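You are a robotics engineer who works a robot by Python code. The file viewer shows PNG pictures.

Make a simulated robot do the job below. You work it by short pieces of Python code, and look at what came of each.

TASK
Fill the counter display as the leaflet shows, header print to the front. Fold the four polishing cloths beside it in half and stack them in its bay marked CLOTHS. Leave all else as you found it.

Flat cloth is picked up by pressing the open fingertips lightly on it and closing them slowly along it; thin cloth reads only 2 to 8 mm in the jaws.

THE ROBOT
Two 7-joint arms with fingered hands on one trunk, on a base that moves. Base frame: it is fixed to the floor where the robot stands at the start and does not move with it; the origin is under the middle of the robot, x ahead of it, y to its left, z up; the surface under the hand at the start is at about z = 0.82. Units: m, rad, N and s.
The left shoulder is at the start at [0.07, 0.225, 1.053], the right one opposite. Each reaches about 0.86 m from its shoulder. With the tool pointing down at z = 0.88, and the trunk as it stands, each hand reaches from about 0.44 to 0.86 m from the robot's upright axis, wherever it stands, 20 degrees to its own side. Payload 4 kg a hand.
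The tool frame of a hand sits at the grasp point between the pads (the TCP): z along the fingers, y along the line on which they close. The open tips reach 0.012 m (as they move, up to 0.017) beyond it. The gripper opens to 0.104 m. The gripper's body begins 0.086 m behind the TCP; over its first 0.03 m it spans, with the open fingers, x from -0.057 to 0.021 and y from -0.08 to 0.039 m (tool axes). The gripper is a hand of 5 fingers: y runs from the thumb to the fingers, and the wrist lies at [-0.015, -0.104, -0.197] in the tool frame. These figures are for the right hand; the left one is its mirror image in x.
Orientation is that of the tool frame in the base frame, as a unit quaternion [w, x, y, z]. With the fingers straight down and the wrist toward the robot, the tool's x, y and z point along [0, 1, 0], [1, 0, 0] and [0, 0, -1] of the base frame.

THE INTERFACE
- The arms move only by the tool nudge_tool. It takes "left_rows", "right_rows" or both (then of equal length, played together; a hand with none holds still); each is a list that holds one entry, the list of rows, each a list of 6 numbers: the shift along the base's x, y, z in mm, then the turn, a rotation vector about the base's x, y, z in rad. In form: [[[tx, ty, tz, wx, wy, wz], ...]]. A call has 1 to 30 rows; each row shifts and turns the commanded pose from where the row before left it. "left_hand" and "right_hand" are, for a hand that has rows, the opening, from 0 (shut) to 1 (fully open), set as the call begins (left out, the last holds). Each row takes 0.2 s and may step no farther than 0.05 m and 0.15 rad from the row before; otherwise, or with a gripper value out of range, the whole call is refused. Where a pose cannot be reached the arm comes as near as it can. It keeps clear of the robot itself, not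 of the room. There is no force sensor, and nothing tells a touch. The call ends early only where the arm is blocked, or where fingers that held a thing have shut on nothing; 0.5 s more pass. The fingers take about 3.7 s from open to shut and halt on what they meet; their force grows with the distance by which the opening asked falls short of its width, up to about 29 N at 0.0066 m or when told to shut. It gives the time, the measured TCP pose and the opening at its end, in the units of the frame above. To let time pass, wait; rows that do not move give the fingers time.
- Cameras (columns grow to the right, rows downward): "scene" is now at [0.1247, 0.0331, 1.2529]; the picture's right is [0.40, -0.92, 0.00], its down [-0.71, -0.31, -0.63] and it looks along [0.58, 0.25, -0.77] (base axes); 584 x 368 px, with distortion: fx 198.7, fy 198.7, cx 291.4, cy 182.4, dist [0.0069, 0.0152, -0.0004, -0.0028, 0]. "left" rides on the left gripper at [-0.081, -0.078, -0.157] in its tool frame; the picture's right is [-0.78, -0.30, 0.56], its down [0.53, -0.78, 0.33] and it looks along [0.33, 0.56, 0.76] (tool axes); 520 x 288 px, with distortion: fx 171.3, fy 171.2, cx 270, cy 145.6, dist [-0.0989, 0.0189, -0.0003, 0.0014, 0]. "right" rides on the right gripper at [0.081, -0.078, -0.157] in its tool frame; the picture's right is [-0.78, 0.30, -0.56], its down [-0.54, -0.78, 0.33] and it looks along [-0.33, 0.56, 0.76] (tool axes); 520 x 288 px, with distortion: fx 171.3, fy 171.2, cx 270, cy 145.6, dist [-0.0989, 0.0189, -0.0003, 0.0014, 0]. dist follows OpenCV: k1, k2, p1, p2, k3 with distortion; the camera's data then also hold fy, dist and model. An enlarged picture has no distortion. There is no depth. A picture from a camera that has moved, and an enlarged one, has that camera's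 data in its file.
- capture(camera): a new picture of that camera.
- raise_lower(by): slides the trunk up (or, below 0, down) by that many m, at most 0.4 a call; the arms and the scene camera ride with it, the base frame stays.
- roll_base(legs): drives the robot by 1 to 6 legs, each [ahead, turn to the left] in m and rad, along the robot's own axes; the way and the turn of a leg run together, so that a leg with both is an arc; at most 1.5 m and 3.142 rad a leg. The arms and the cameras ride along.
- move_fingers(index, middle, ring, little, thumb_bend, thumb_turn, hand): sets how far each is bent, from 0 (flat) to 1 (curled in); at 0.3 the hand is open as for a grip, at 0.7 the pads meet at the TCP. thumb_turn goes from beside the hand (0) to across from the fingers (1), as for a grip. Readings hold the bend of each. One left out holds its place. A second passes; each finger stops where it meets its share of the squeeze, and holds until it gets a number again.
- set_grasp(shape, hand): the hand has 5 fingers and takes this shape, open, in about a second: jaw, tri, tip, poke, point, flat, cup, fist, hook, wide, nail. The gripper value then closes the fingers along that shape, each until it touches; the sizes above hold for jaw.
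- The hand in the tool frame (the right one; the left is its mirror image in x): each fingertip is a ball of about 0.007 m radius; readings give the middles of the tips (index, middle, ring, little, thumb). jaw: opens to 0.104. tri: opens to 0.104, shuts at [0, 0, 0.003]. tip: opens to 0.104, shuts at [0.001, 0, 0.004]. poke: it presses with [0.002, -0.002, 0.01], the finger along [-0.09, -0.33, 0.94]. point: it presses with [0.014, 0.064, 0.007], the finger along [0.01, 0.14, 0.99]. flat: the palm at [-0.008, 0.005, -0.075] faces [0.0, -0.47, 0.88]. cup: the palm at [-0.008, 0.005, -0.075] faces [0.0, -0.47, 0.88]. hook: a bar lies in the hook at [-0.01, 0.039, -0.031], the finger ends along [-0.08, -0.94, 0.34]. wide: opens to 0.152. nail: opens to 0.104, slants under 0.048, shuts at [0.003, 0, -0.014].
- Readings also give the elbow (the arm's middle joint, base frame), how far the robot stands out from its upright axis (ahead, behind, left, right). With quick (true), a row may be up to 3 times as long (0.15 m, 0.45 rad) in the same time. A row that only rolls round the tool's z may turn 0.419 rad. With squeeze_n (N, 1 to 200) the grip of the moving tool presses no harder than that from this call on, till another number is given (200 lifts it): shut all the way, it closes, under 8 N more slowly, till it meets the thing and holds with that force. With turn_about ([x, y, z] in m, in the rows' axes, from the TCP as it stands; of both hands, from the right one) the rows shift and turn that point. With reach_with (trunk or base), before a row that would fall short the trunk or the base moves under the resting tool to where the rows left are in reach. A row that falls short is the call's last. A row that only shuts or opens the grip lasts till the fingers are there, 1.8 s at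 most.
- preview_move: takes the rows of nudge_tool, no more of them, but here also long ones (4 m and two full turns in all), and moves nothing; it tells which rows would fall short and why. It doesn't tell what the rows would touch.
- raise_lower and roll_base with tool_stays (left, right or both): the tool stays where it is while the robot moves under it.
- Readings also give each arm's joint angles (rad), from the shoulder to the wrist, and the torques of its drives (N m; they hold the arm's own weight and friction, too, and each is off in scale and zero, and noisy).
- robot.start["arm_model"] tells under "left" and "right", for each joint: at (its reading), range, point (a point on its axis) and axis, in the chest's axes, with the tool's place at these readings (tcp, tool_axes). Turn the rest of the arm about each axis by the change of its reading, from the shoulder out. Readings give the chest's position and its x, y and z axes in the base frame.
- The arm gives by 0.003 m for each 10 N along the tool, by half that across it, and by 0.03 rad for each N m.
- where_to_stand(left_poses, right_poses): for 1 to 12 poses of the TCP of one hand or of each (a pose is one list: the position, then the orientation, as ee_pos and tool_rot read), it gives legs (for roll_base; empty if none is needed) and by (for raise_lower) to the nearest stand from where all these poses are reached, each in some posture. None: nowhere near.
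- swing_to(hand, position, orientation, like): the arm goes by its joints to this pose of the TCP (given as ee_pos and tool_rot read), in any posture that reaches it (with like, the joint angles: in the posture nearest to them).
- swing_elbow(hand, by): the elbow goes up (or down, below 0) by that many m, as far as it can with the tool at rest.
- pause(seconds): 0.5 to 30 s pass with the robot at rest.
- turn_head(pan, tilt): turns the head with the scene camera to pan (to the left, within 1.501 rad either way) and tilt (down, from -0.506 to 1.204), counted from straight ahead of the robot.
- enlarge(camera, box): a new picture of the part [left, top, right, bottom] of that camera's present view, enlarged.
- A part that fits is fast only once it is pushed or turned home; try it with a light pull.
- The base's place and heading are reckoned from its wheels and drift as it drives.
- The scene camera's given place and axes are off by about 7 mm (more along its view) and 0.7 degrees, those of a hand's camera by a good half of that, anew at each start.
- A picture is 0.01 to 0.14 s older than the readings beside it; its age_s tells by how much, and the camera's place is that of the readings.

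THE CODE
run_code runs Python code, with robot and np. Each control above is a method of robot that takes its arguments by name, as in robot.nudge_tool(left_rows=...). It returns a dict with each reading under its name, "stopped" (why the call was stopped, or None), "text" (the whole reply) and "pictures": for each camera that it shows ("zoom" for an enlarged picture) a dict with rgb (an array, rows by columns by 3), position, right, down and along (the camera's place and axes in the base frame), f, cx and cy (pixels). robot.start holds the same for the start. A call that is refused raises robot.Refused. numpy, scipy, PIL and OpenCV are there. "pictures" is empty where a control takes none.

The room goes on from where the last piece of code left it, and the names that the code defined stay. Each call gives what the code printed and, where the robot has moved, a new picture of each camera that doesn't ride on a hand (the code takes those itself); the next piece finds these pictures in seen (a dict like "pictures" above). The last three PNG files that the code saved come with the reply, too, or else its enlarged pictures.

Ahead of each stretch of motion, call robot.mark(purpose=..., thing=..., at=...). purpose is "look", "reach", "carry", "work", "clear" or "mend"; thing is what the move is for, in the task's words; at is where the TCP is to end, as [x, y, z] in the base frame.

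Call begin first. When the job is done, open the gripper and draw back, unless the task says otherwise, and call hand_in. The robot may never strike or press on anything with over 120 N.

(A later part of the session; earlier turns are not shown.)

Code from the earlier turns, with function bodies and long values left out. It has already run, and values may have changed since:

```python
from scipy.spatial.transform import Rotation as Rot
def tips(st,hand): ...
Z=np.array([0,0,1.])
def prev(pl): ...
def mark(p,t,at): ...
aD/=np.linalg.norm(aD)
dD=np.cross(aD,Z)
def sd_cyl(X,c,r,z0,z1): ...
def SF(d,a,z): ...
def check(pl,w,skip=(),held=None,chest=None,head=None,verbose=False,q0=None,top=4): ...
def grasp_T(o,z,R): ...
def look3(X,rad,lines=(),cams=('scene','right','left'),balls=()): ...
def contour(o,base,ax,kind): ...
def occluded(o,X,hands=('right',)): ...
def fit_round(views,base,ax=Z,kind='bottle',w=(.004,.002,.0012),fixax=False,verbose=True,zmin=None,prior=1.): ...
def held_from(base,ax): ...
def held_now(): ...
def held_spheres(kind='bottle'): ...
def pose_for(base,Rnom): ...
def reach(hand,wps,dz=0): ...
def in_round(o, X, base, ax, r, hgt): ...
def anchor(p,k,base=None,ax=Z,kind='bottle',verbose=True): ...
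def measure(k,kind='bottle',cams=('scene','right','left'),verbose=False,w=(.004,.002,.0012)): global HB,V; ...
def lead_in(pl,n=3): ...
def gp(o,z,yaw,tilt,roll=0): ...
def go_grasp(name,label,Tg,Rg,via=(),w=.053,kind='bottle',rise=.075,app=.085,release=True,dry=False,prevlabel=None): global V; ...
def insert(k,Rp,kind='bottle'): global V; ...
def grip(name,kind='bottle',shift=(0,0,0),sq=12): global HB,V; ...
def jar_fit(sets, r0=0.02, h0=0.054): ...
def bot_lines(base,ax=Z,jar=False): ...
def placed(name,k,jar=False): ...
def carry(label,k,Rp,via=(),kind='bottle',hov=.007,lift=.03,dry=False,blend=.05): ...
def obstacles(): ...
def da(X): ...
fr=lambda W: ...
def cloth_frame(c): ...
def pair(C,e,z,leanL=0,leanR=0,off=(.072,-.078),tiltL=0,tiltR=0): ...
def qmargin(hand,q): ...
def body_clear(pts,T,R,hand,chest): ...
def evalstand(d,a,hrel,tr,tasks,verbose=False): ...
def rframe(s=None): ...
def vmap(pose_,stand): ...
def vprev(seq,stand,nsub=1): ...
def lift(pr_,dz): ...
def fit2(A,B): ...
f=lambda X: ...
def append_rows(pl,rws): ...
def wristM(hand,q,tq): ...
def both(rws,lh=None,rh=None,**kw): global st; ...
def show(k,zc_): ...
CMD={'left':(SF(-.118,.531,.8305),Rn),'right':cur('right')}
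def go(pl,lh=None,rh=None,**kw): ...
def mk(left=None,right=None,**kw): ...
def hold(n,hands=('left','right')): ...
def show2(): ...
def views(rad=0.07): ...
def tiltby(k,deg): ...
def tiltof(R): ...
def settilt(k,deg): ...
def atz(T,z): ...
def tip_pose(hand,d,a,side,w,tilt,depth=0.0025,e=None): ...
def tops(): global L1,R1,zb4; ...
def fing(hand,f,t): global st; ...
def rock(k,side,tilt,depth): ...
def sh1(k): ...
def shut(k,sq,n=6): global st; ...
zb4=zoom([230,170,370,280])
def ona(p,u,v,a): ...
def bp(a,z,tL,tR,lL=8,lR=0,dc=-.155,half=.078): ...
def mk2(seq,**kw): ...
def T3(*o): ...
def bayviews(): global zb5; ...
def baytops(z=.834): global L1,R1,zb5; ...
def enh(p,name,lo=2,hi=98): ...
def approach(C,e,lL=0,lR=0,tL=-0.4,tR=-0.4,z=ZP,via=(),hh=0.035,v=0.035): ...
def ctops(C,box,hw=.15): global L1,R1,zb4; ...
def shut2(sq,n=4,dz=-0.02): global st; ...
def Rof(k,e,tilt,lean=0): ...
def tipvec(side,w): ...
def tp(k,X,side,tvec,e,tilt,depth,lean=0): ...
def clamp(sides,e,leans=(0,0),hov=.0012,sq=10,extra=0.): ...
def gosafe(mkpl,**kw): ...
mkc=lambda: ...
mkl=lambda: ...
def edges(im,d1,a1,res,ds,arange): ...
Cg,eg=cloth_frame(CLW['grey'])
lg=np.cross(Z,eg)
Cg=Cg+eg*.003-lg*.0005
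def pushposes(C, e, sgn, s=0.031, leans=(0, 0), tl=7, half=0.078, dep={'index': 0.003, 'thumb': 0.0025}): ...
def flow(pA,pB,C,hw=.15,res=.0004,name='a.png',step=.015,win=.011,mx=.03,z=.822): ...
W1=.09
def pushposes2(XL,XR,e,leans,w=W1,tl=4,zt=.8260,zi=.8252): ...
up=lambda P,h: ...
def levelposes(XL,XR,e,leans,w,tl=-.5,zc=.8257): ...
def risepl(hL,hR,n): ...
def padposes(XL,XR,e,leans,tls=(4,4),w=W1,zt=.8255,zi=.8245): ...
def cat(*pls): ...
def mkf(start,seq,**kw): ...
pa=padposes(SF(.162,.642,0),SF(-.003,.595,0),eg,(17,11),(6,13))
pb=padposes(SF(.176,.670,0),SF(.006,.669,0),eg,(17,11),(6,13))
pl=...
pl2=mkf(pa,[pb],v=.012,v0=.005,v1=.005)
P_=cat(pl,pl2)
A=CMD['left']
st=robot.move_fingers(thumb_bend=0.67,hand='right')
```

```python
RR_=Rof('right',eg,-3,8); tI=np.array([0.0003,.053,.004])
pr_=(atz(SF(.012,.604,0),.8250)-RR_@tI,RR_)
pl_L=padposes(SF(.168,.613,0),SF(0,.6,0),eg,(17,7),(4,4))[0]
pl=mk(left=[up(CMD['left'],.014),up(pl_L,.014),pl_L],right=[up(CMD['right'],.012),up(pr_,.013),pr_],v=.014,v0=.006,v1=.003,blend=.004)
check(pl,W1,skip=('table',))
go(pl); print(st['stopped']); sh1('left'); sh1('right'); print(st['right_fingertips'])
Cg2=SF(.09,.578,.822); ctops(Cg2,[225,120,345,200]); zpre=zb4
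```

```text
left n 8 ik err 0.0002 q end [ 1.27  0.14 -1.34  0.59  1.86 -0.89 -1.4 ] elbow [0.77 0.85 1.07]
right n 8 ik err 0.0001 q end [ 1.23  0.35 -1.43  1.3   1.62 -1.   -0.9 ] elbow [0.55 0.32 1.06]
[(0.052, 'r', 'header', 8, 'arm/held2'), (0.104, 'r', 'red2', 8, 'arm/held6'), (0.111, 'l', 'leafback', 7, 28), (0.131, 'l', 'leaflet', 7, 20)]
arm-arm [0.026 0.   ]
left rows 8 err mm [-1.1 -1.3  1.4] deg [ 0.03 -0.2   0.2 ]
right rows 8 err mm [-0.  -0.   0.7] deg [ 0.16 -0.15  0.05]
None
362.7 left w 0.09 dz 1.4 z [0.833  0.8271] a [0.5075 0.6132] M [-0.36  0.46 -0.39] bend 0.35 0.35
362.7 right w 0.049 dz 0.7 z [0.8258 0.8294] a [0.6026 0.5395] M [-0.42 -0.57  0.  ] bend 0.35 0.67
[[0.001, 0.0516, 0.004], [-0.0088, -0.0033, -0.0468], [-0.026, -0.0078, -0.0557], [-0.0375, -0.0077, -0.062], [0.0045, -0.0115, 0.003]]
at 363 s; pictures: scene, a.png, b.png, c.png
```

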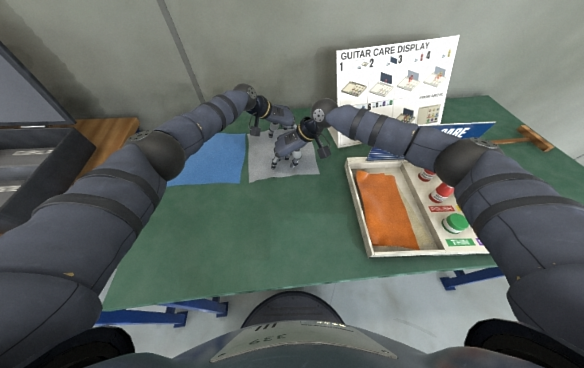

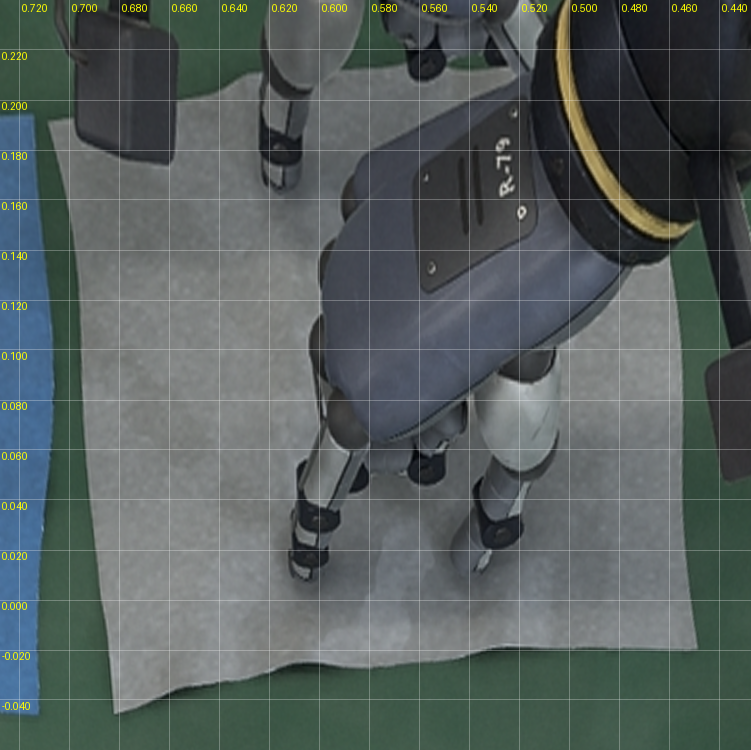

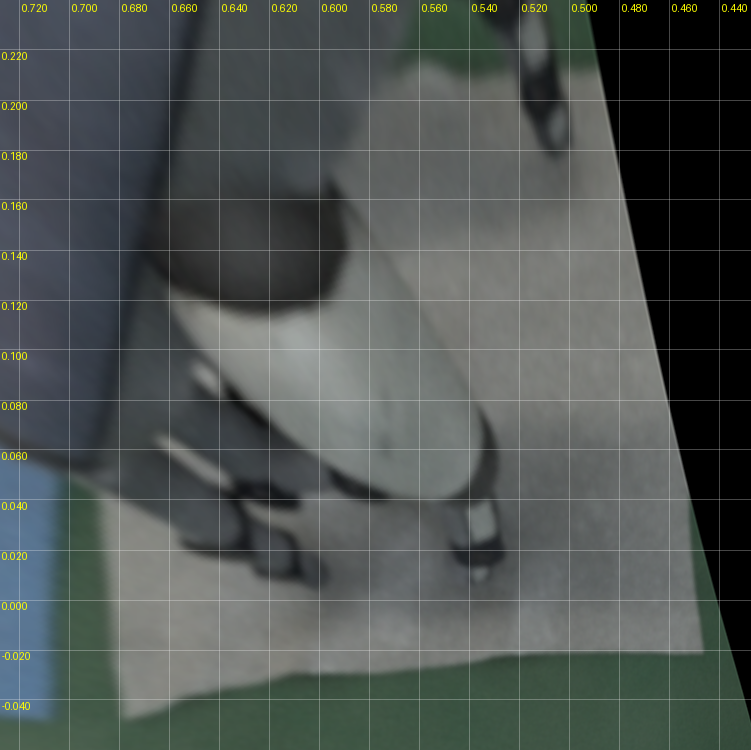

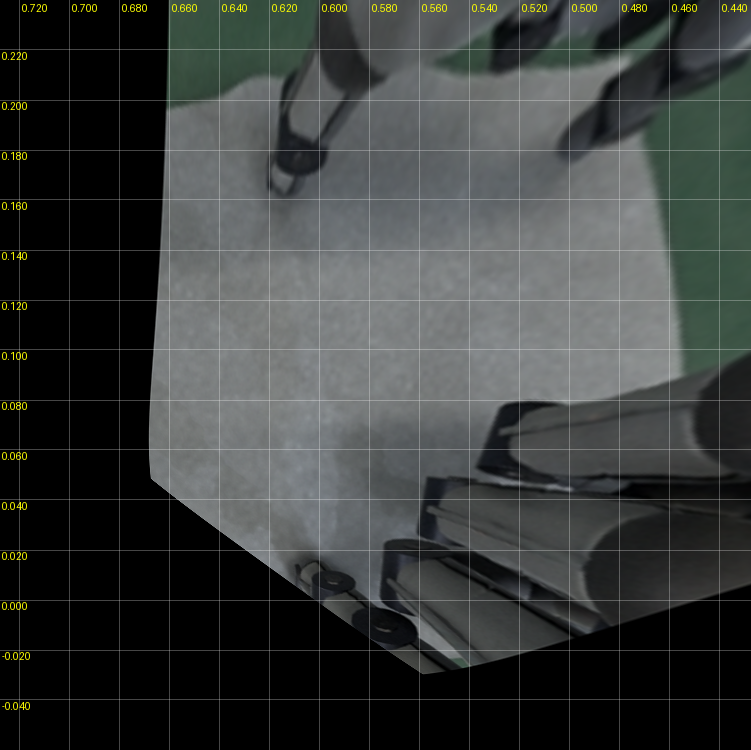

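```python
mark('work','grey polishing cloth',CMD['right'][0])
RR_=Rof('right',eg,-1.6,8); pr_=(atz(SF(.012,.604,0),.8244)-RR_@tI,RR_)
go(mk(right=[pr_],v=.004,v0=.004,v1=.004)); sh1('right')
st=robot.move_fingers(index=0.54,hand='right'); print(st['stopped'],st['right_bend'],st['right_fingertips']); sh1('right')
ctops(Cg2,[225,120,345,200])
```

```text
right rows 1 err mm [-0.4 -0.   1.9] deg [ 0.03 -0.3  -0.16]
363.4 right w 0.0482 dz 1.9 z [0.8264 0.8298] a [0.6024 0.5402] M [-0.38 -0.66  0.1 ] bend 0.35 0.67
None [0.37, 0.93, 0.95, 0.96, 0.67, 0.99] [[0.0045, 0.0491, 0.0046], [-0.0088, -0.0033, -0.0468], [-0.026, -0.0078, -0.0557], [-0.0375, -0.0077, -0.062], [0.0056, -0.0105, 0.0015]]
364.7 right w 0.0451 dz 2.3 z [0.8263 0.83  ] a [0.6023 0.5428] M [ 0.51  0.13 -0.55] bend 0.37 0.67
at 365 s; pictures: scene, a.png, b.png, c.png
```

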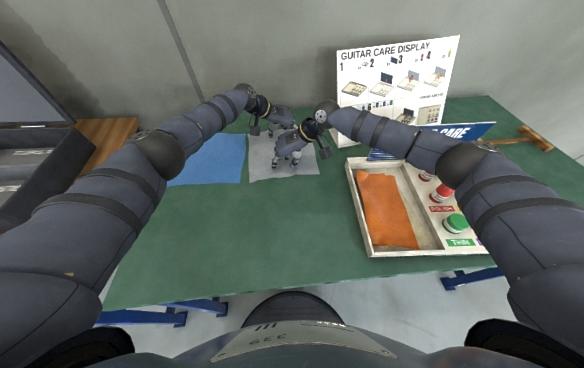

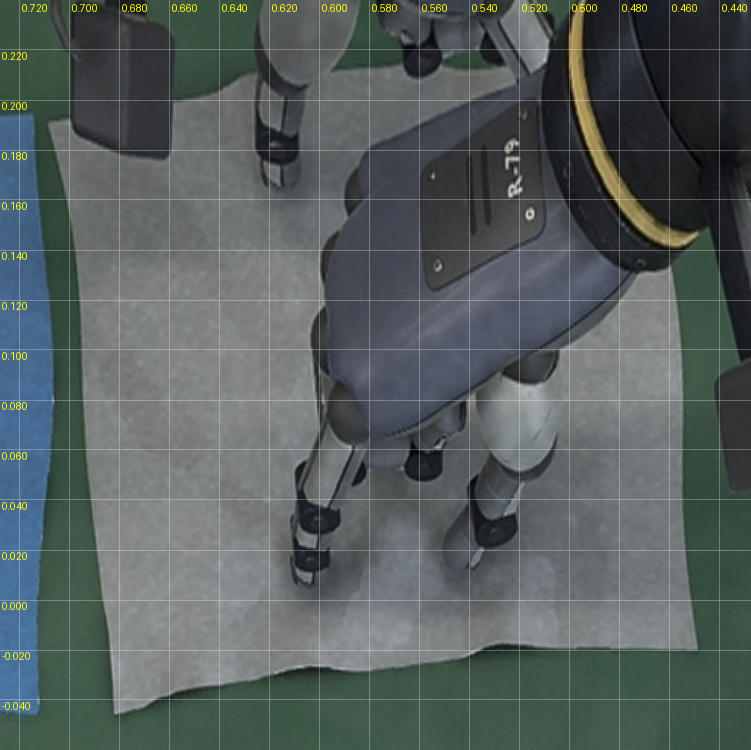

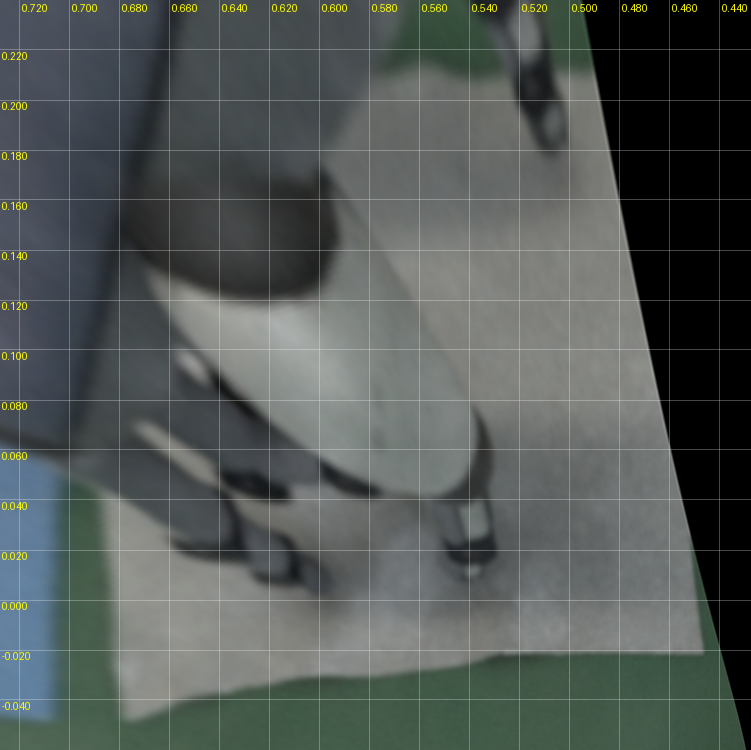

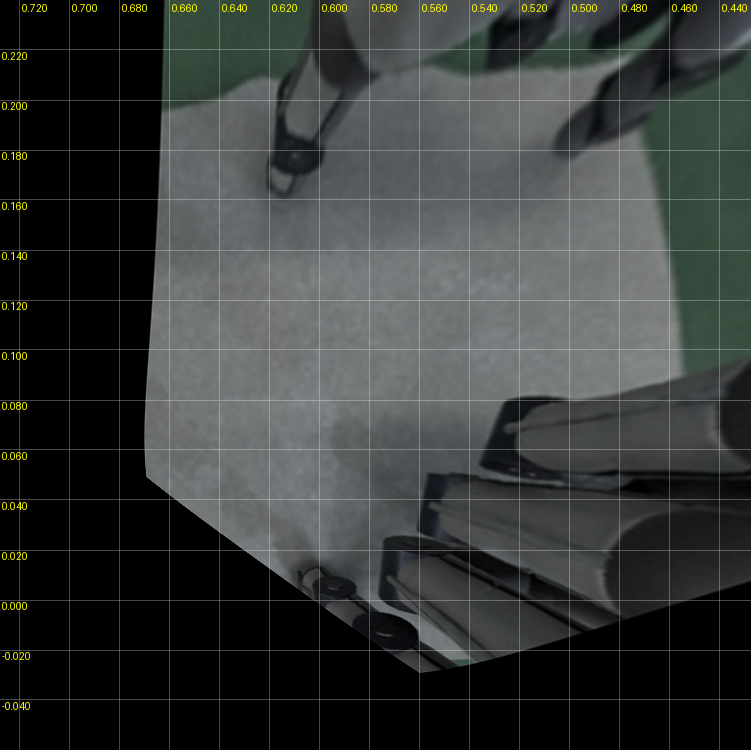

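```python
B=CMD['right']
go(mk(right=[(B[0]+Z*.0006,B[1])],v=.004,v0=.004,v1=.004),squeeze_n=200); print(st['stopped'],st['right_bend'],st['right_shape']); sh1('right')
if st['right_bend'][0]<.45:
    st=robot.move_fingers(index=0.54,hand='right'); print(st['stopped'],st['right_bend'],st['right_fingertips']); sh1('right')
ctops(Cg2,[225,120,345,200])
```

```text
right rows 1 err mm [1.6 1.8 2.4] deg [ 0.82 -0.52 -0.22]
None [0.36, 0.93, 0.95, 0.96, 0.67, 0.99] fingers
365.1 right w 0.0463 dz 2.4 z [0.8256 0.83  ] a [0.6029 0.5401] M [ 0.6   0.45 -0.74] bend 0.36 0.67
None [0.4, 0.93, 0.95, 0.96, 0.67, 0.99] [[0.0071, 0.0432, 0.0058], [-0.0088, -0.0033, -0.0468], [-0.026, -0.0078, -0.0557], [-0.0375, -0.0077, -0.062], [0.0054, -0.012, 0.0026]]
366.4 right w 0.0406 dz 3.4 z [0.8267 0.8307] a [0.5975 0.5426] M [ 0.99  0.1  -0.61] bend 0.4 0.67
at 366 s; pictures: scene, a.png, b.png, c.png
```

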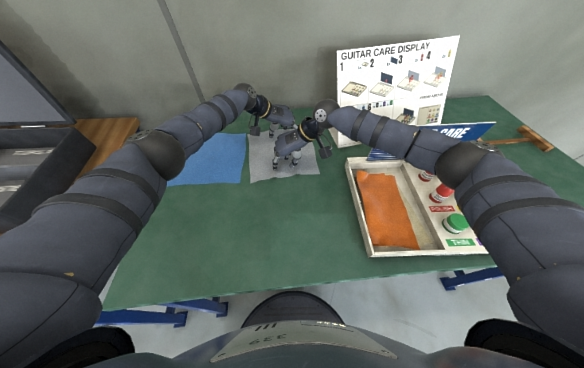

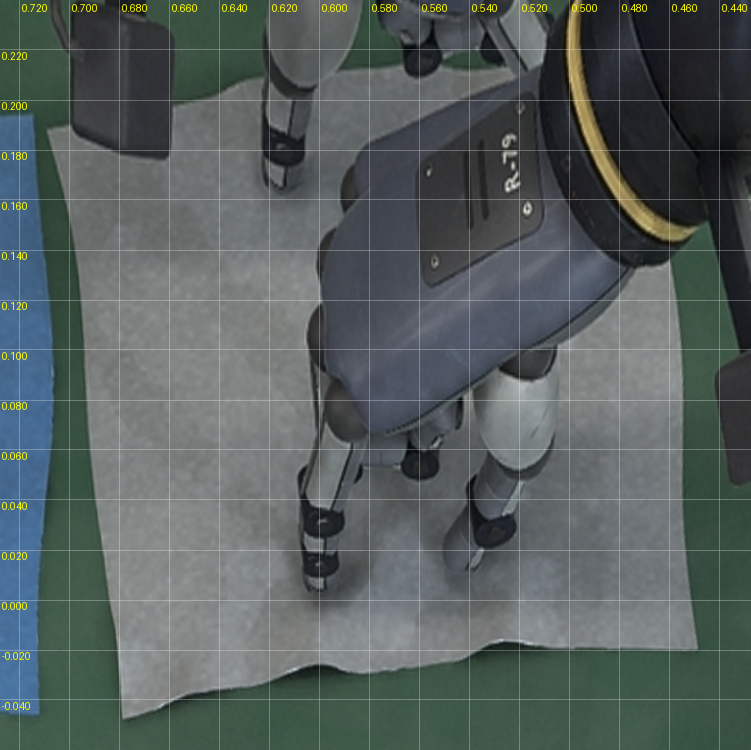

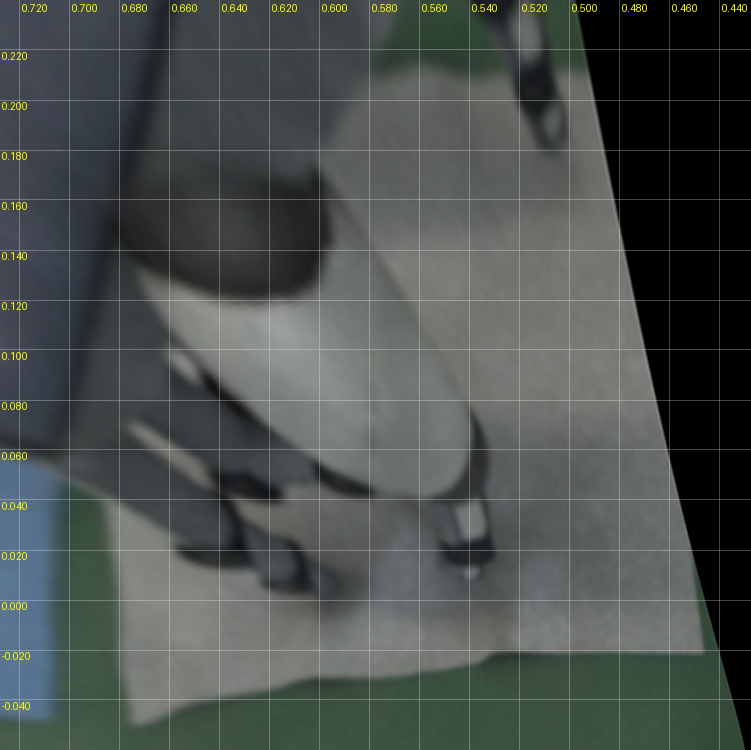

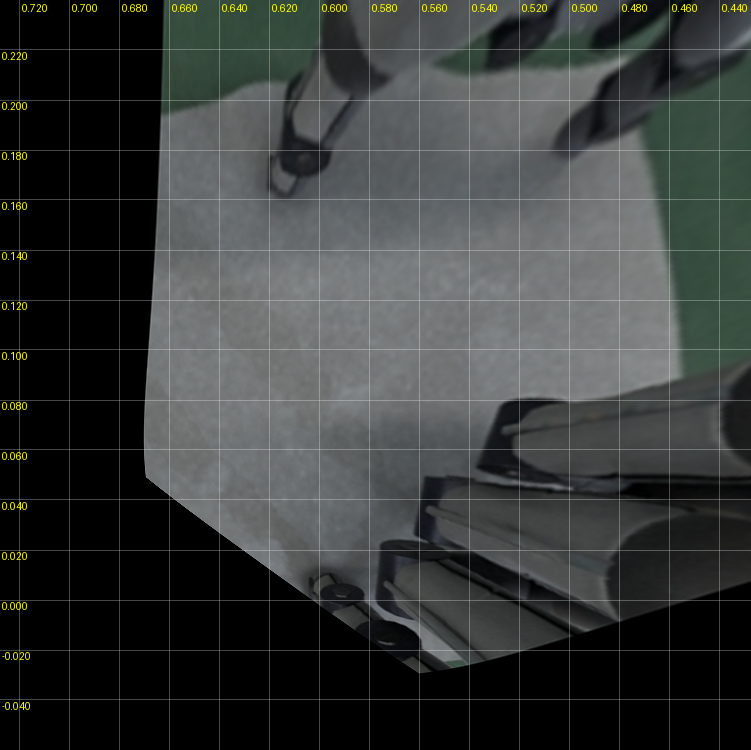

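```python
st=robot.move_fingers(index=0.40,hand='right'); print(st['stopped'],st['right_bend'],st['right_fingertips'][0],st['right_fingertips'][4]); sh1('right')
st=robot.move_fingers(index=0.71,hand='left'); print(st['stopped'],st['left_bend'],st['left_fingertips'][0],st['left_fingertips'][4]); sh1('left'); sh1('right')
print(np.round(da(tips(st,'left'))[[0,4]],4),np.round(da(tips(st,'right'))[[0,4]],4))
```

```text
None [0.41, 0.93, 0.95, 0.96, 0.67, 0.99] [0.0071, 0.0432, 0.0058] [0.0054, -0.012, 0.0026]
367.3 right w 0.0406 dz 3.3 z [0.8266 0.8306] a [0.5975 0.5426] M [ 1.09  0.04 -0.59] bend 0.41 0.67
None [0.47, 0.93, 0.95, 0.96, 0.36, 0.98] [-0.0075, 0.0341, 0.0066] [-0.0003, -0.0526, 0.0033]
368.6 left w 0.0725 dz 2.3 z [0.8279 0.8273] a [0.5253 0.6124] M [-0.29  0.2  -0.27] bend 0.47 0.36
368.6 right w 0.0408 dz 3.2 z [0.8265 0.8305] a [0.5972 0.5423] M [ 0.97  0.   -0.58] bend 0.41 0.67
[[0.1676 0.5253]
 [0.1678 0.6124]] [[0.0063 0.5972]
 [0.0118 0.5423]]
at 369 s; pictures: scene
```

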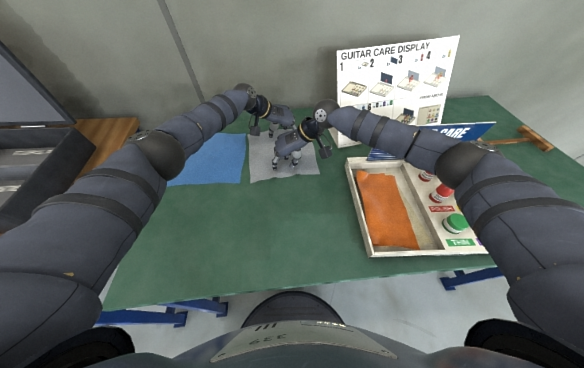

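```python
tT=np.array([0,-.0526,.003])
def leftpose(tilt,a=.6125,z=.8255,d=.168):
    R=Rof('left',eg,tilt,17); return atz(SF(d,a,0),z)-R@tT,R
pl=mk(left=[leftpose(7.5)],v=.004,v0=.004,v1=.004); append_rows(pl,[[0]*6]*2)
go(pl); print(st['stopped'],st['left_bend'],st['left_fingertips'][0],st['left_fingertips'][4]); sh1('left')
if st['left_bend'][0]<.62:
    st=robot.move_fingers(index=0.71,hand='left'); print(st['stopped'],st['left_bend'],st['left_fingertips'][0],st['left_fingertips'][4]); sh1('left')
ctops(Cg2,[225,120,345,200])
```

```text
left rows 3 err mm [-0.3 -0.3  2.3] deg [ 0.16 -0.22  0.03]
None [0.53, 0.93, 0.95, 0.96, 0.37, 0.99] [-0.0087, 0.0267, 0.0071] [0.0002, -0.0523, 0.0025]
369.7 left w 0.0634 dz 2.3 z [0.8311 0.8286] a [0.5325 0.612 ] M [-0.43  0.25 -0.44] bend 0.53 0.37
None [0.7, 0.93, 0.95, 0.96, 0.38, 0.98] [-0.0059, 0.0073, 0.0038] [0.0002, -0.0523, 0.0025]
371.0 left w 0.0439 dz 2.3 z [0.8327 0.8286] a [0.5523 0.612 ] M [-0.4   0.39 -0.51] bend 0.7 0.38
at 371 s; pictures: scene, a.png, b.png, c.png
```

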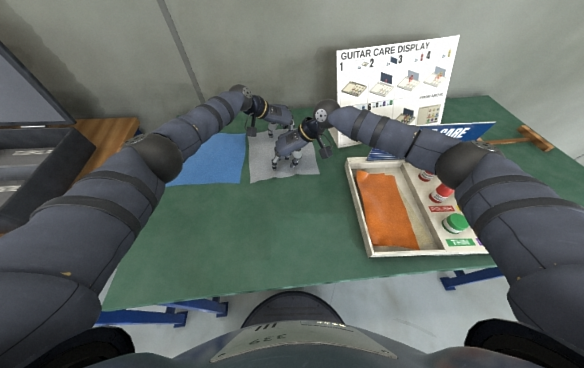

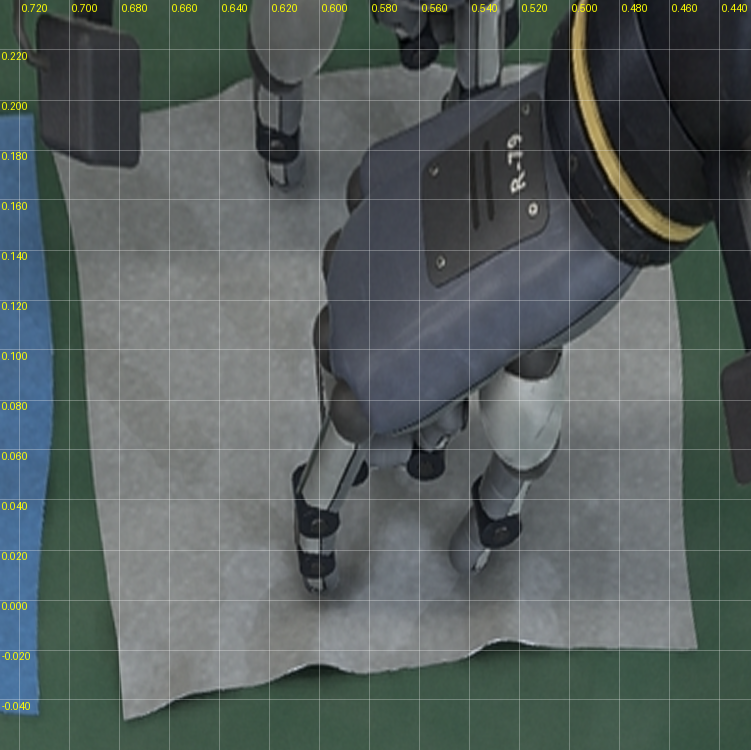

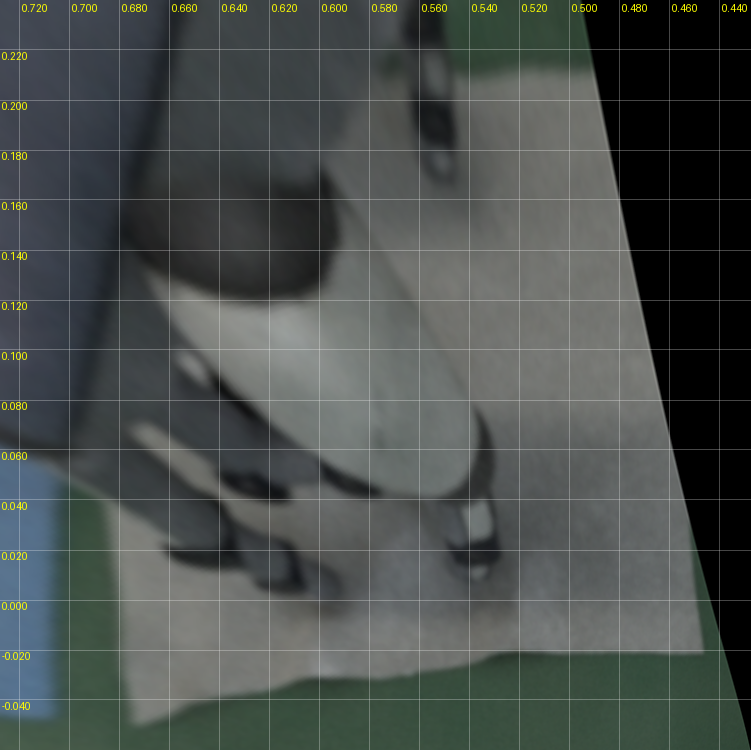

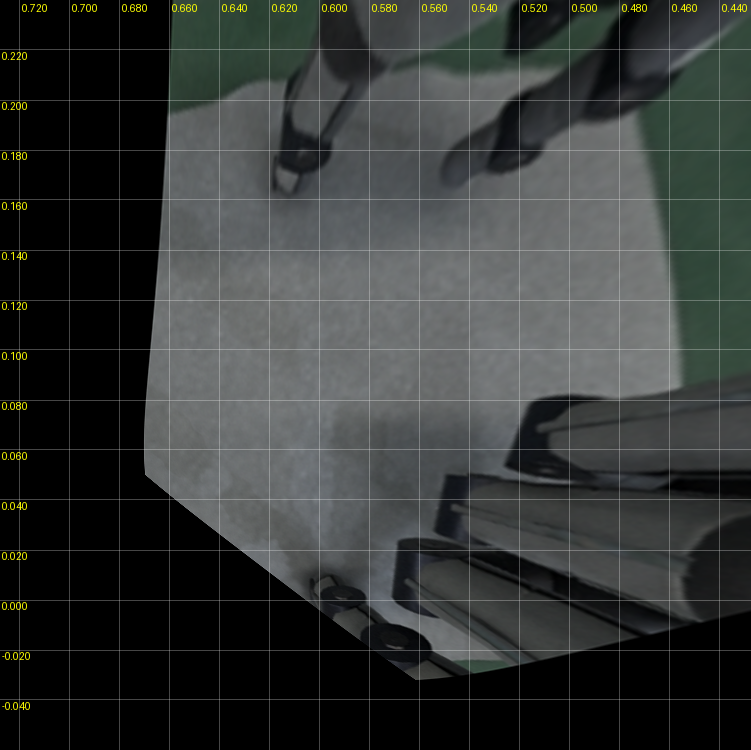

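```python
tI2=np.array([0.0071,.0432,.0058]); B=CMD['right']; Xi=B[0]+B[1]@tI2
RR_=Rof('right',eg,-0.6,8); B1=(Xi+Z*.0006-RR_@tI2,RR_); A1=leftpose(3.6)
p1=mk(left=[A1],right=[B1],v=.006,v0=.006,v1=.006)
p2=mkf((A1,B1),[((A1[0]-lg*.027,A1[1]),(B1[0]-lg*.025,B1[1]))],v=.014,v0=.014,v1=.014)
P_=cat(p1,p2); print(np.round(P_['left']['rows'],3)); print(np.round(P_['right']['rows'],3))
mark('work','grey polishing cloth',P_['right']['T'][-1])
go(P_); print(st['stopped']); sh1('left'); sh1('right')
ctops(Cg2,[225,120,345,200])
```

```text
[[  0.867  -0.789  -3.388   0.063  -0.016   0.02 ]
 [ -3.346 -13.079   0.      0.      0.      0.   ]
 [ -3.346 -13.079   0.      0.      0.      0.   ]]
[[  0.073  -0.138  -0.145   0.017  -0.004   0.002]
 [ -3.098 -12.11    0.      0.      0.      0.   ]
 [ -3.098 -12.11    0.      0.      0.      0.   ]]
left rows 3 err mm [0.2 0.4 1. ] deg [ 0.36 -0.2  -0.05]
right rows 3 err mm [0.7 2.6 1.7] deg [ 0.42 -0.46 -0.32]
None
372.1 left w 0.0439 dz 1.0 z [0.8289 0.8273] a [0.5294 0.5882] M [-0.65  0.57 -0.65] bend 0.71 0.37
372.1 right w 0.0437 dz 1.7 z [0.8255 0.8303] a [0.5769 0.519 ] M [ 0.45 -0.37 -0.17] bend 0.37 0.67
at 372 s; pictures: scene, a.png, b.png, c.png
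```

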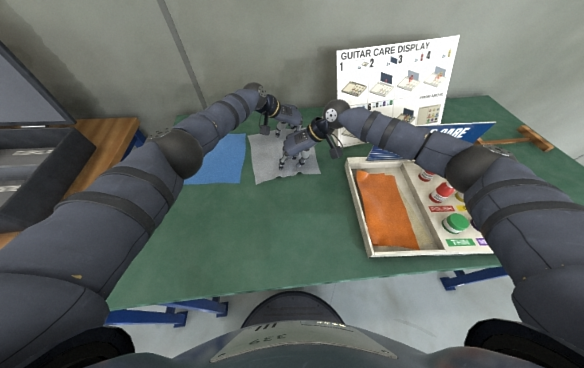

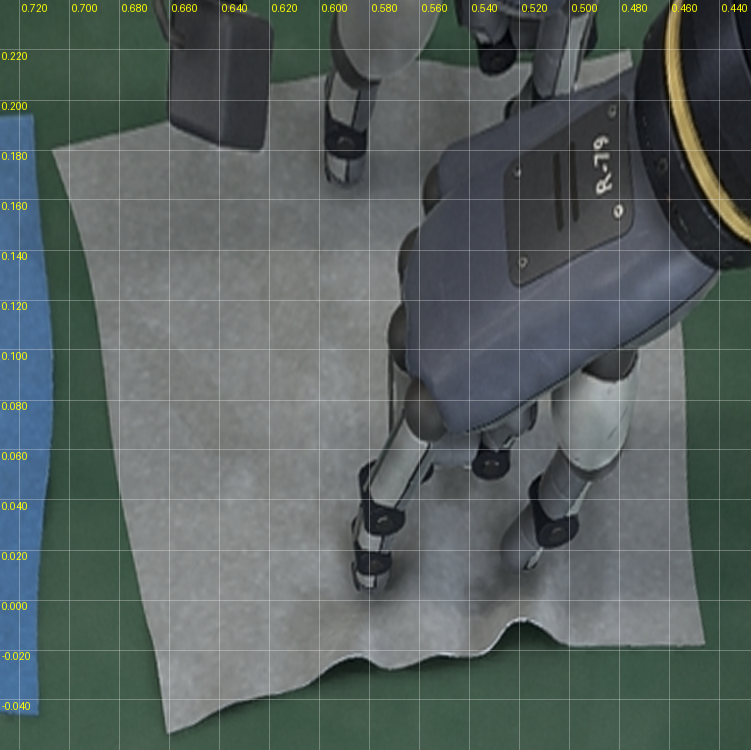

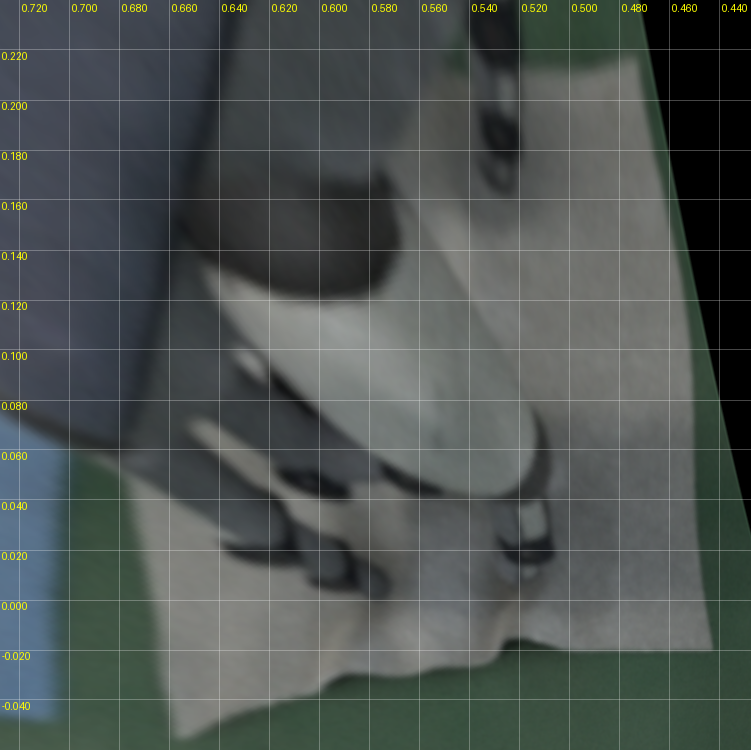

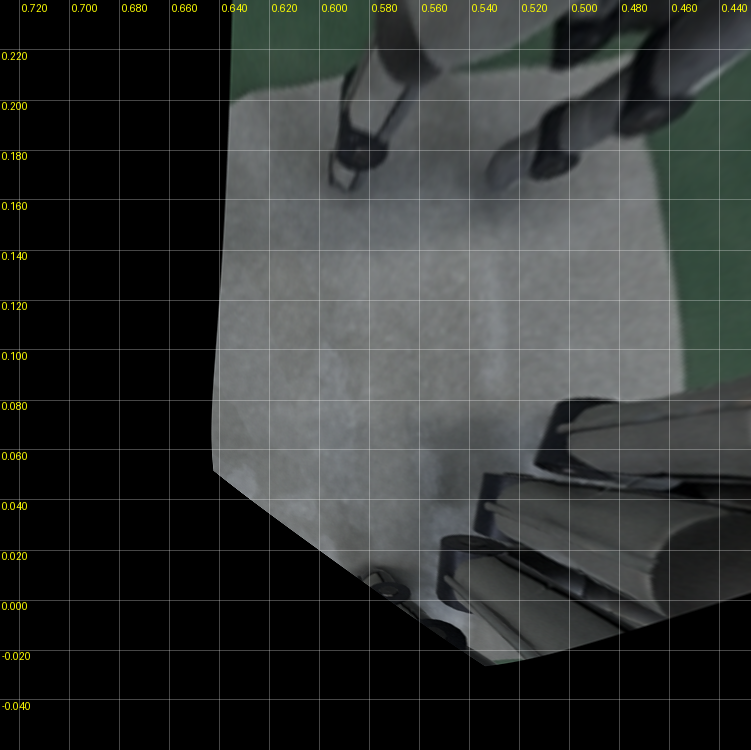

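```python
B=CMD['right']; A=CMD['left']
RL_=Rof('left',eg,-3,17)
A2=(atz(SF(.165,.603,0),.843),RL_)
B2=(B[0]+lg*.029+eg*.003,B[1])
pl=mk(left=[up(A,.011),A2],right=[B2],v=.014,v0=.007,v1=.006,blend=.005)
print(np.round(pl['left']['rows'],2)); print(np.round(pl['right']['rows'],2))
check(pl,.06,skip=('table',))
mark('mend','grey polishing cloth',B2[0])
go(pl); print(st['stopped']); sh1('left'); sh1('right')
st=robot.move_fingers(index=0.35,thumb_bend=0.67,hand='left'); print(st['stopped'],st['left_bend'],st['left_fingertips'][0],st['left_fingertips'][4]); sh1('left')
print(st['right_fingertips'][0],st['right_fingertips'][4])
ctops(Cg2,[225,120,345,200])
```

```text
[[ 0.03  0.15  7.64  0.    0.    0.  ]
 [ 2.06  9.08  3.43  0.01 -0.    0.  ]
 [ 2.82 12.43  0.09  0.02 -0.    0.01]
 [ 2.83 12.48  0.09  0.02 -0.    0.01]
 [ 2.82 12.43  0.09  0.02 -0.    0.01]
 [ 2.83 12.48  0.09  0.02 -0.    0.01]
 [ 2.12  9.33  0.07  0.01 -0.    0.  ]]
[[3.57 9.68 0.   0.   0.   0.  ]
 [2.15 5.84 0.   0.   0.   0.  ]
 [0.92 2.49 0.   0.   0.   0.  ]
 [0.92 2.5  0.   0.   0.   0.  ]
 [0.92 2.49 0.   0.   0.   0.  ]
 [0.92 2.5  0.   0.   0.   0.  ]
 [0.69 1.87 0.   0.   0.   0.  ]]
left n 7 ik err 0.0002 q end [ 1.32  0.25 -1.45  0.76  1.78 -0.9  -1.22] elbow [0.78 0.88 1.09]
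right n 7 ik err 0.0001 q end [ 1.21  0.35 -1.4   1.28  1.64 -0.99 -0.95] elbow [0.55 0.32 1.05]
[(0.03, 'r', 'header', 0, 'arm/held2'), (0.093, 'r', 'red2', 0, 'arm/held6'), (0.094, 'l', 'leafback', 0, 28), (0.11, 'r', 'rail', 0, 72)]
arm-arm [0.027 1.   ]
left rows 7 err mm [-0.5 -0.6 -0.3] deg [-0.41 -0.1   0.12]
right rows 7 err mm [1.2 1.  2.4] deg [ 0.75 -0.38 -0.07]
None
374.1 left w 0.0406 dz -0.3 z [0.8378 0.8418] a [0.5976 0.6529] M [-0.94  0.44 -0.41] bend 0.71 0.38
374.1 right w 0.0396 dz 2.4 z [0.8274 0.8293] a [0.6003 0.546 ] M [ 0.18 -0.24 -0.25] bend 0.41 0.67
None [0.52, 0.93, 0.95, 0.96, 0.67, 0.99] [-0.0051, 0.0274, 0.0072] [-0.005, -0.0127, 0.0042]
375.5 left w 0.0257 dz 0.4 z [0.8338 0.8385] a [0.5753 0.615 ] M [-0.8   0.53 -0.53] bend 0.52 0.67
[0.0068, 0.0442, 0.0046] [0.0057, -0.012, 0.0025]
at 375 s; pictures: scene, a.png, b.png, c.png
```

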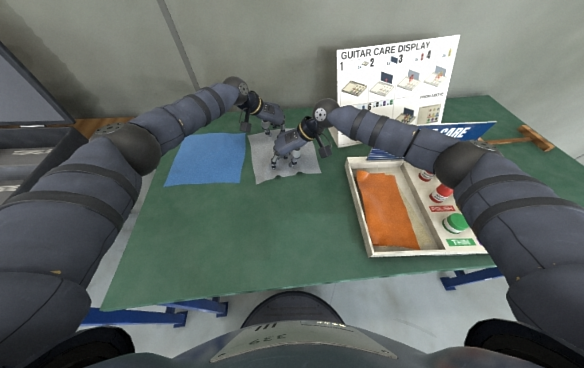

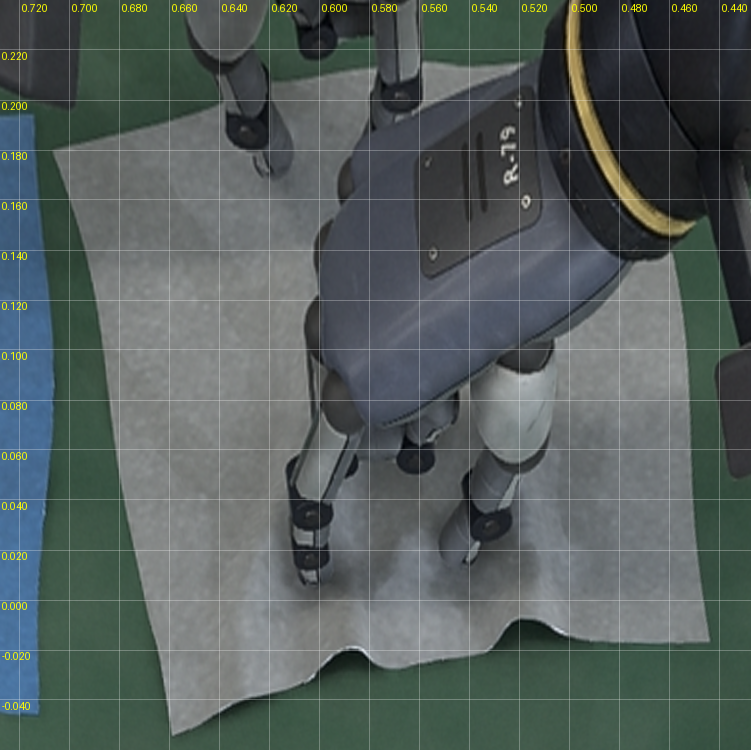

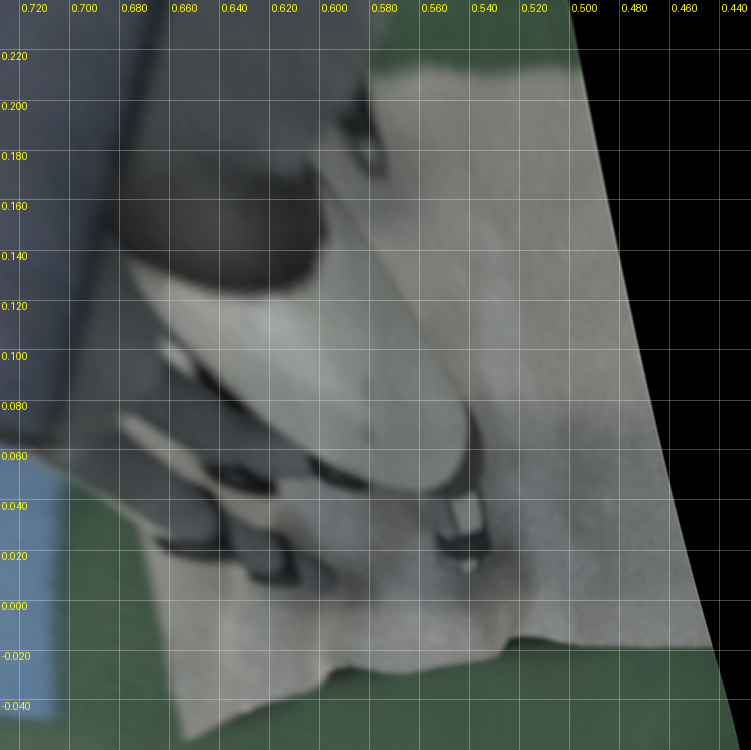

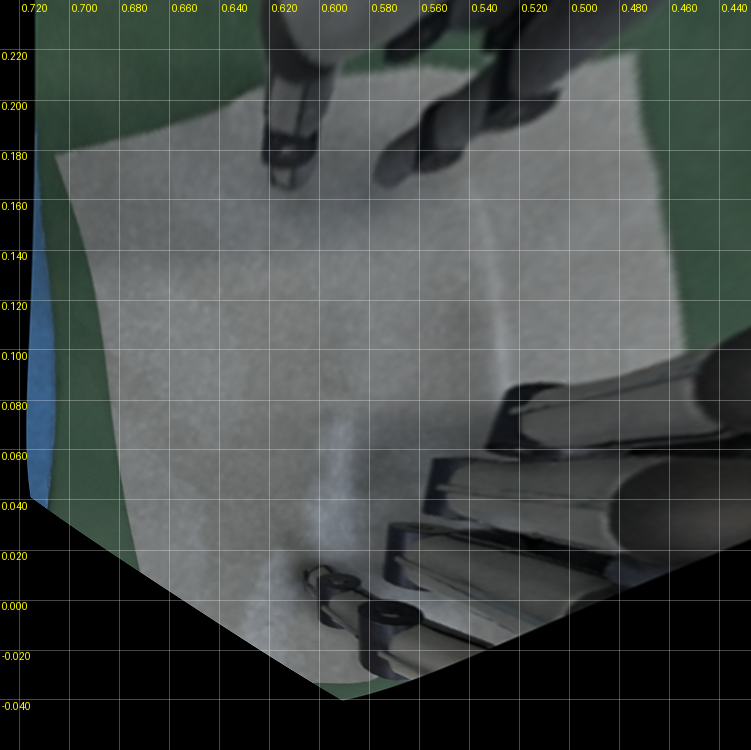

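```python
e2=dD*.235+aD*.039; e2/=np.linalg.norm(e2); l2=np.cross(Z,e2)
def yawed(e,deg): return Rot.from_rotvec(Z*np.radians(deg)).apply(e)
def sqposes(M,e,g,yaw=(30,30),leans=(0,0),tl=-4,zi=.8245,w=.104):
    l=np.cross(Z,e); RL=Rof('left',yawed(e,yaw[0]),tl,leans[0]); RR=Rof('right',yawed(e,-yaw[1]),tl,leans[1]); t=tipvec('index',w)
    return (atz(M+l*g,zi)-RL@t,RL),(atz(M-l*g,zi)-RR@t,RR)
M2=SF(.088,.5685,0)
for yw in((0,0),(20,20),(20,40),(35,45)):
    s0=sqposes(M2,e2,.031,yw); s1=sqposes(M2,e2,.009,yw)
    pl=mk(left=[up(CMD['left'],.012),up(s0[0],.025),s0[0],s1[0]],right=[up(CMD['right'],.025),up(s0[1],.025),s0[1],s1[1]],v=.015,v0=.006,v1=.004,blend=.004)
    print(yw); check(pl,.104,skip=('table',))
```

```text
(0, 0)
left n 13 ik err 0.0001 q end [ 1.32  0.46 -1.52  1.07  1.85 -1.02 -0.92] elbow [0.79 0.95 1.09]
right n 13 ik err 0.0002 q end [ 1.33 -0.01 -1.35  0.32  1.87 -1.37 -1.55] elbow [0.62 0.42 1.09]
[(0.025, 'r', 'leaflet', 11, 73), (0.036, 'r', 'header', 7, 'arm/held3'), (0.042, 'r', 'leafback', 10, 48), (0.101, 'r', 'red2', 0, 'arm/held6')]
arm-arm [-0.006 13.   ]
(20, 20)
left n 14 ik err 0.0002 q end [ 1.37  0.56 -1.65  1.36  1.6  -0.8  -0.29] elbow [0.79 0.98 1.1 ]
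right n 14 ik err 0.0002 q end [ 1.27  0.29 -1.4   0.95  1.73 -1.08 -0.89] elbow [0.57 0.34 1.07]
[(0.011, 'r', 'header', 12, 'arm/held2'), (0.053, 'r', 'leaflet', 12, 48), (0.056, 'r', 'leafback', 12, 72), (0.077, 'r', 'rail', 11, 48)]
arm-arm [0.001 7.   ]
(20, 40)
left n 14 ik err 0.0002 q end [ 1.37  0.56 -1.65  1.36  1.6  -0.8  -0.29] elbow [0.79 0.98 1.1 ]
right n 14 ik err 0.0002 q end [ 1.28  0.4  -1.49  1.26  1.47 -0.9  -0.26] elbow [0.55 0.3  1.08]
[(0.021, 'r', 'header', 12, 'arm/held2'), (0.07, 'r', 'rail', 11, 48), (0.079, 'r', 'wallL', 11, 48), (0.079, 'r', 'leafback', 12, 72)]
arm-arm [-0.001 14.   ]
(35, 45)
left n 14 ik err 0.0002 q end [ 1.42  0.58 -1.73  1.51  1.3  -0.76  0.27] elbow [0.79 0.99 1.12]
right n 14 ik err 0.0001 q end [ 1.29  0.42 -1.51  1.32  1.38 -0.88 -0.09] elbow [0.55 0.3  1.08]
[(0.028, 'r', 'header', 12, 'arm/held2'), (0.074, 'r', 'rail', 11, 48), (0.08, 'r', 'wallL', 11, 48), (0.087, 'r', 'leafback', 12, 71)]
arm-arm [-0.003 14.   ]
at 375 s; pictures: none, as the robot has not moved
```

```python
YW=(25,47)
s0=sqposes(M2,e2,.032,YW,leans=(0,0)); s1=sqposes(M2,e2,.0095,YW)
def mid(P,Q,f,dX=0):
    return (P[0]+(Q[0]-P[0])*f+dX,(Rot.from_rotvec(f*Rot.from_matrix(Q[1]@P[1].T).as_rotvec()).as_matrix())@P[1])
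vL=mid(up(CMD['left'],.012),up(s0[0],.025),.5,aD*.02+dD*.012); vR=mid(up(CMD['right'],.025),up(s0[1],.025),.5,-aD*.008-dD*.008)
pl=mk(left=[up(CMD['left'],.008),vL,up(s0[0],.02),s0[0]],right=[up(CMD['right'],.022),vR,up(s0[1],.02),s0[1]],v=.012,v0=.007,v1=.003,blend=.006,w=.09)
print(len(pl['left']['rows']))
q=check(pl,{'left':(.03,.104),'right':(.04,.104)},skip=('table',))
p2=mkf(s0,[s1],v=.012,v0=.012,v1=.012); check(p2,.104,skip=('table',),q0=q); print(p2['left']['rows'])
prev(cat(pl,p2))
```

```text
15
left n 15 ik err 0.0002 q end [ 1.38  0.63 -1.67  1.45  1.52 -0.77 -0.14] elbow [0.79 1.01 1.11]
right n 15 ik err 0.0002 q end [ 1.28  0.46 -1.5   1.34  1.38 -0.88 -0.08] elbow [0.54 0.29 1.08]
[(0.029, 'r', 'header', 15, 'arm/held2'), (0.075, 'r', 'rail', 14, 48), (0.081, 'r', 'wallL', 15, 48), (0.086, 'r', 'leafback', 15, 70)]
arm-arm [ 0.038 12.   ]
left n 2 ik err 0.0001 q end [ 1.39  0.57 -1.68  1.42  1.51 -0.77 -0.1 ] elbow [0.79 0.99 1.11]
right n 2 ik err 0.0001 q end [ 1.28  0.42 -1.51  1.34  1.34 -0.88 -0.03] elbow [0.55 0.3  1.08]
[(0.029, 'r', 'header', 0, 'arm/held2'), (0.075, 'r', 'rail', 0, 48), (0.081, 'r', 'wallL', 0, 48), (0.086, 'r', 'leafback', 0, 70)]
arm-arm [-0.001  2.   ]
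[[ -1.8706 -11.0934   0.       0.       0.       0.    ]
 [ -1.8706 -11.0934   0.       0.       0.       0.    ]]
every row is in reach
left fingertips at the last pose, as now bent (base frame): [[0.923, 0.59, 0.823], [0.928, 0.62, 0.879], [0.944, 0.628, 0.888], [0.955, 0.632, 0.895], [0.912, 0.63, 0.829]]
right fingertips at the last pose, as now bent (base frame): [[0.916, 0.54, 0.822], [0.888, 0.502, 0.878], [0.895, 0.488, 0.886], [0.901, 0.477, 0.893], [0.87, 0.507, 0.828]]
at 375 s; pictures: scene
```

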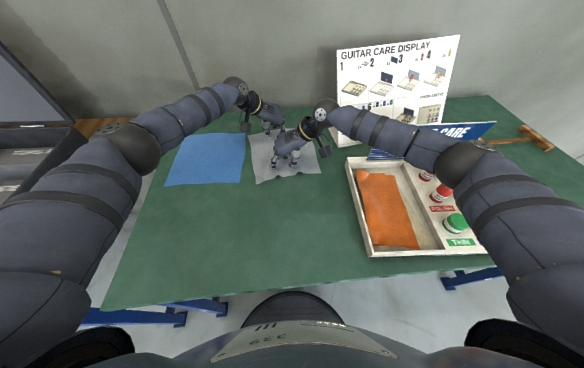

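```python
mark('reach','grey polishing cloth',s0[1][0])
pl=mk(left=[up(CMD['left'],.008),vL,up(s0[0],.02),up(s0[0],.009)],right=[up(CMD['right'],.022),vR,up(s0[1],.02),up(s0[1],.009)],v=.012,v0=.007,v1=.004,blend=.006,w=.09)
go(pl,lh=1,rh=1); print(st['stopped'],st['left_shape'],st['right_shape']); sh1('left'); sh1('right'); print(st['left_fingertips'],st['right_fingertips'])
ctops(Cg2,[225,120,345,200])
```

```text
left rows 14 err mm [ 0.1 -0.3 -1.1] deg [ 0.08 -0.19  0.21]
right rows 14 err mm [-0.  -0.4 -2.2] deg [-0.2   0.18  0.31]
None tip tip
378.9 left w 0.0989 dz -1.1 z [0.8344 0.843 ] a [0.5999 0.698 ] M [-1.07 -0.07 -0.06] bend 0.3 0.34
378.9 right w 0.1039 dz -2.2 z [0.833  0.8421] a [0.5362 0.4421] M [-0.89 -0.15 -0.25] bend 0.3 0.33
[[-0.0004, 0.0591, 0.0022], [0.0078, -0.0033, -0.047], [0.0247, -0.0065, -0.054], [0.0371, -0.0077, -0.0612], [0.0006, -0.0597, 0.0019]] [[-0.0002, 0.0589, 0.0022], [-0.0088, -0.0033, -0.0468], [-0.026, -0.0078, -0.0557], [-0.0375, -0.0077, -0.062], [0.0003, -0.0601, 0.002]]
at 379 s; pictures: scene, a.png, b.png, c.png
```

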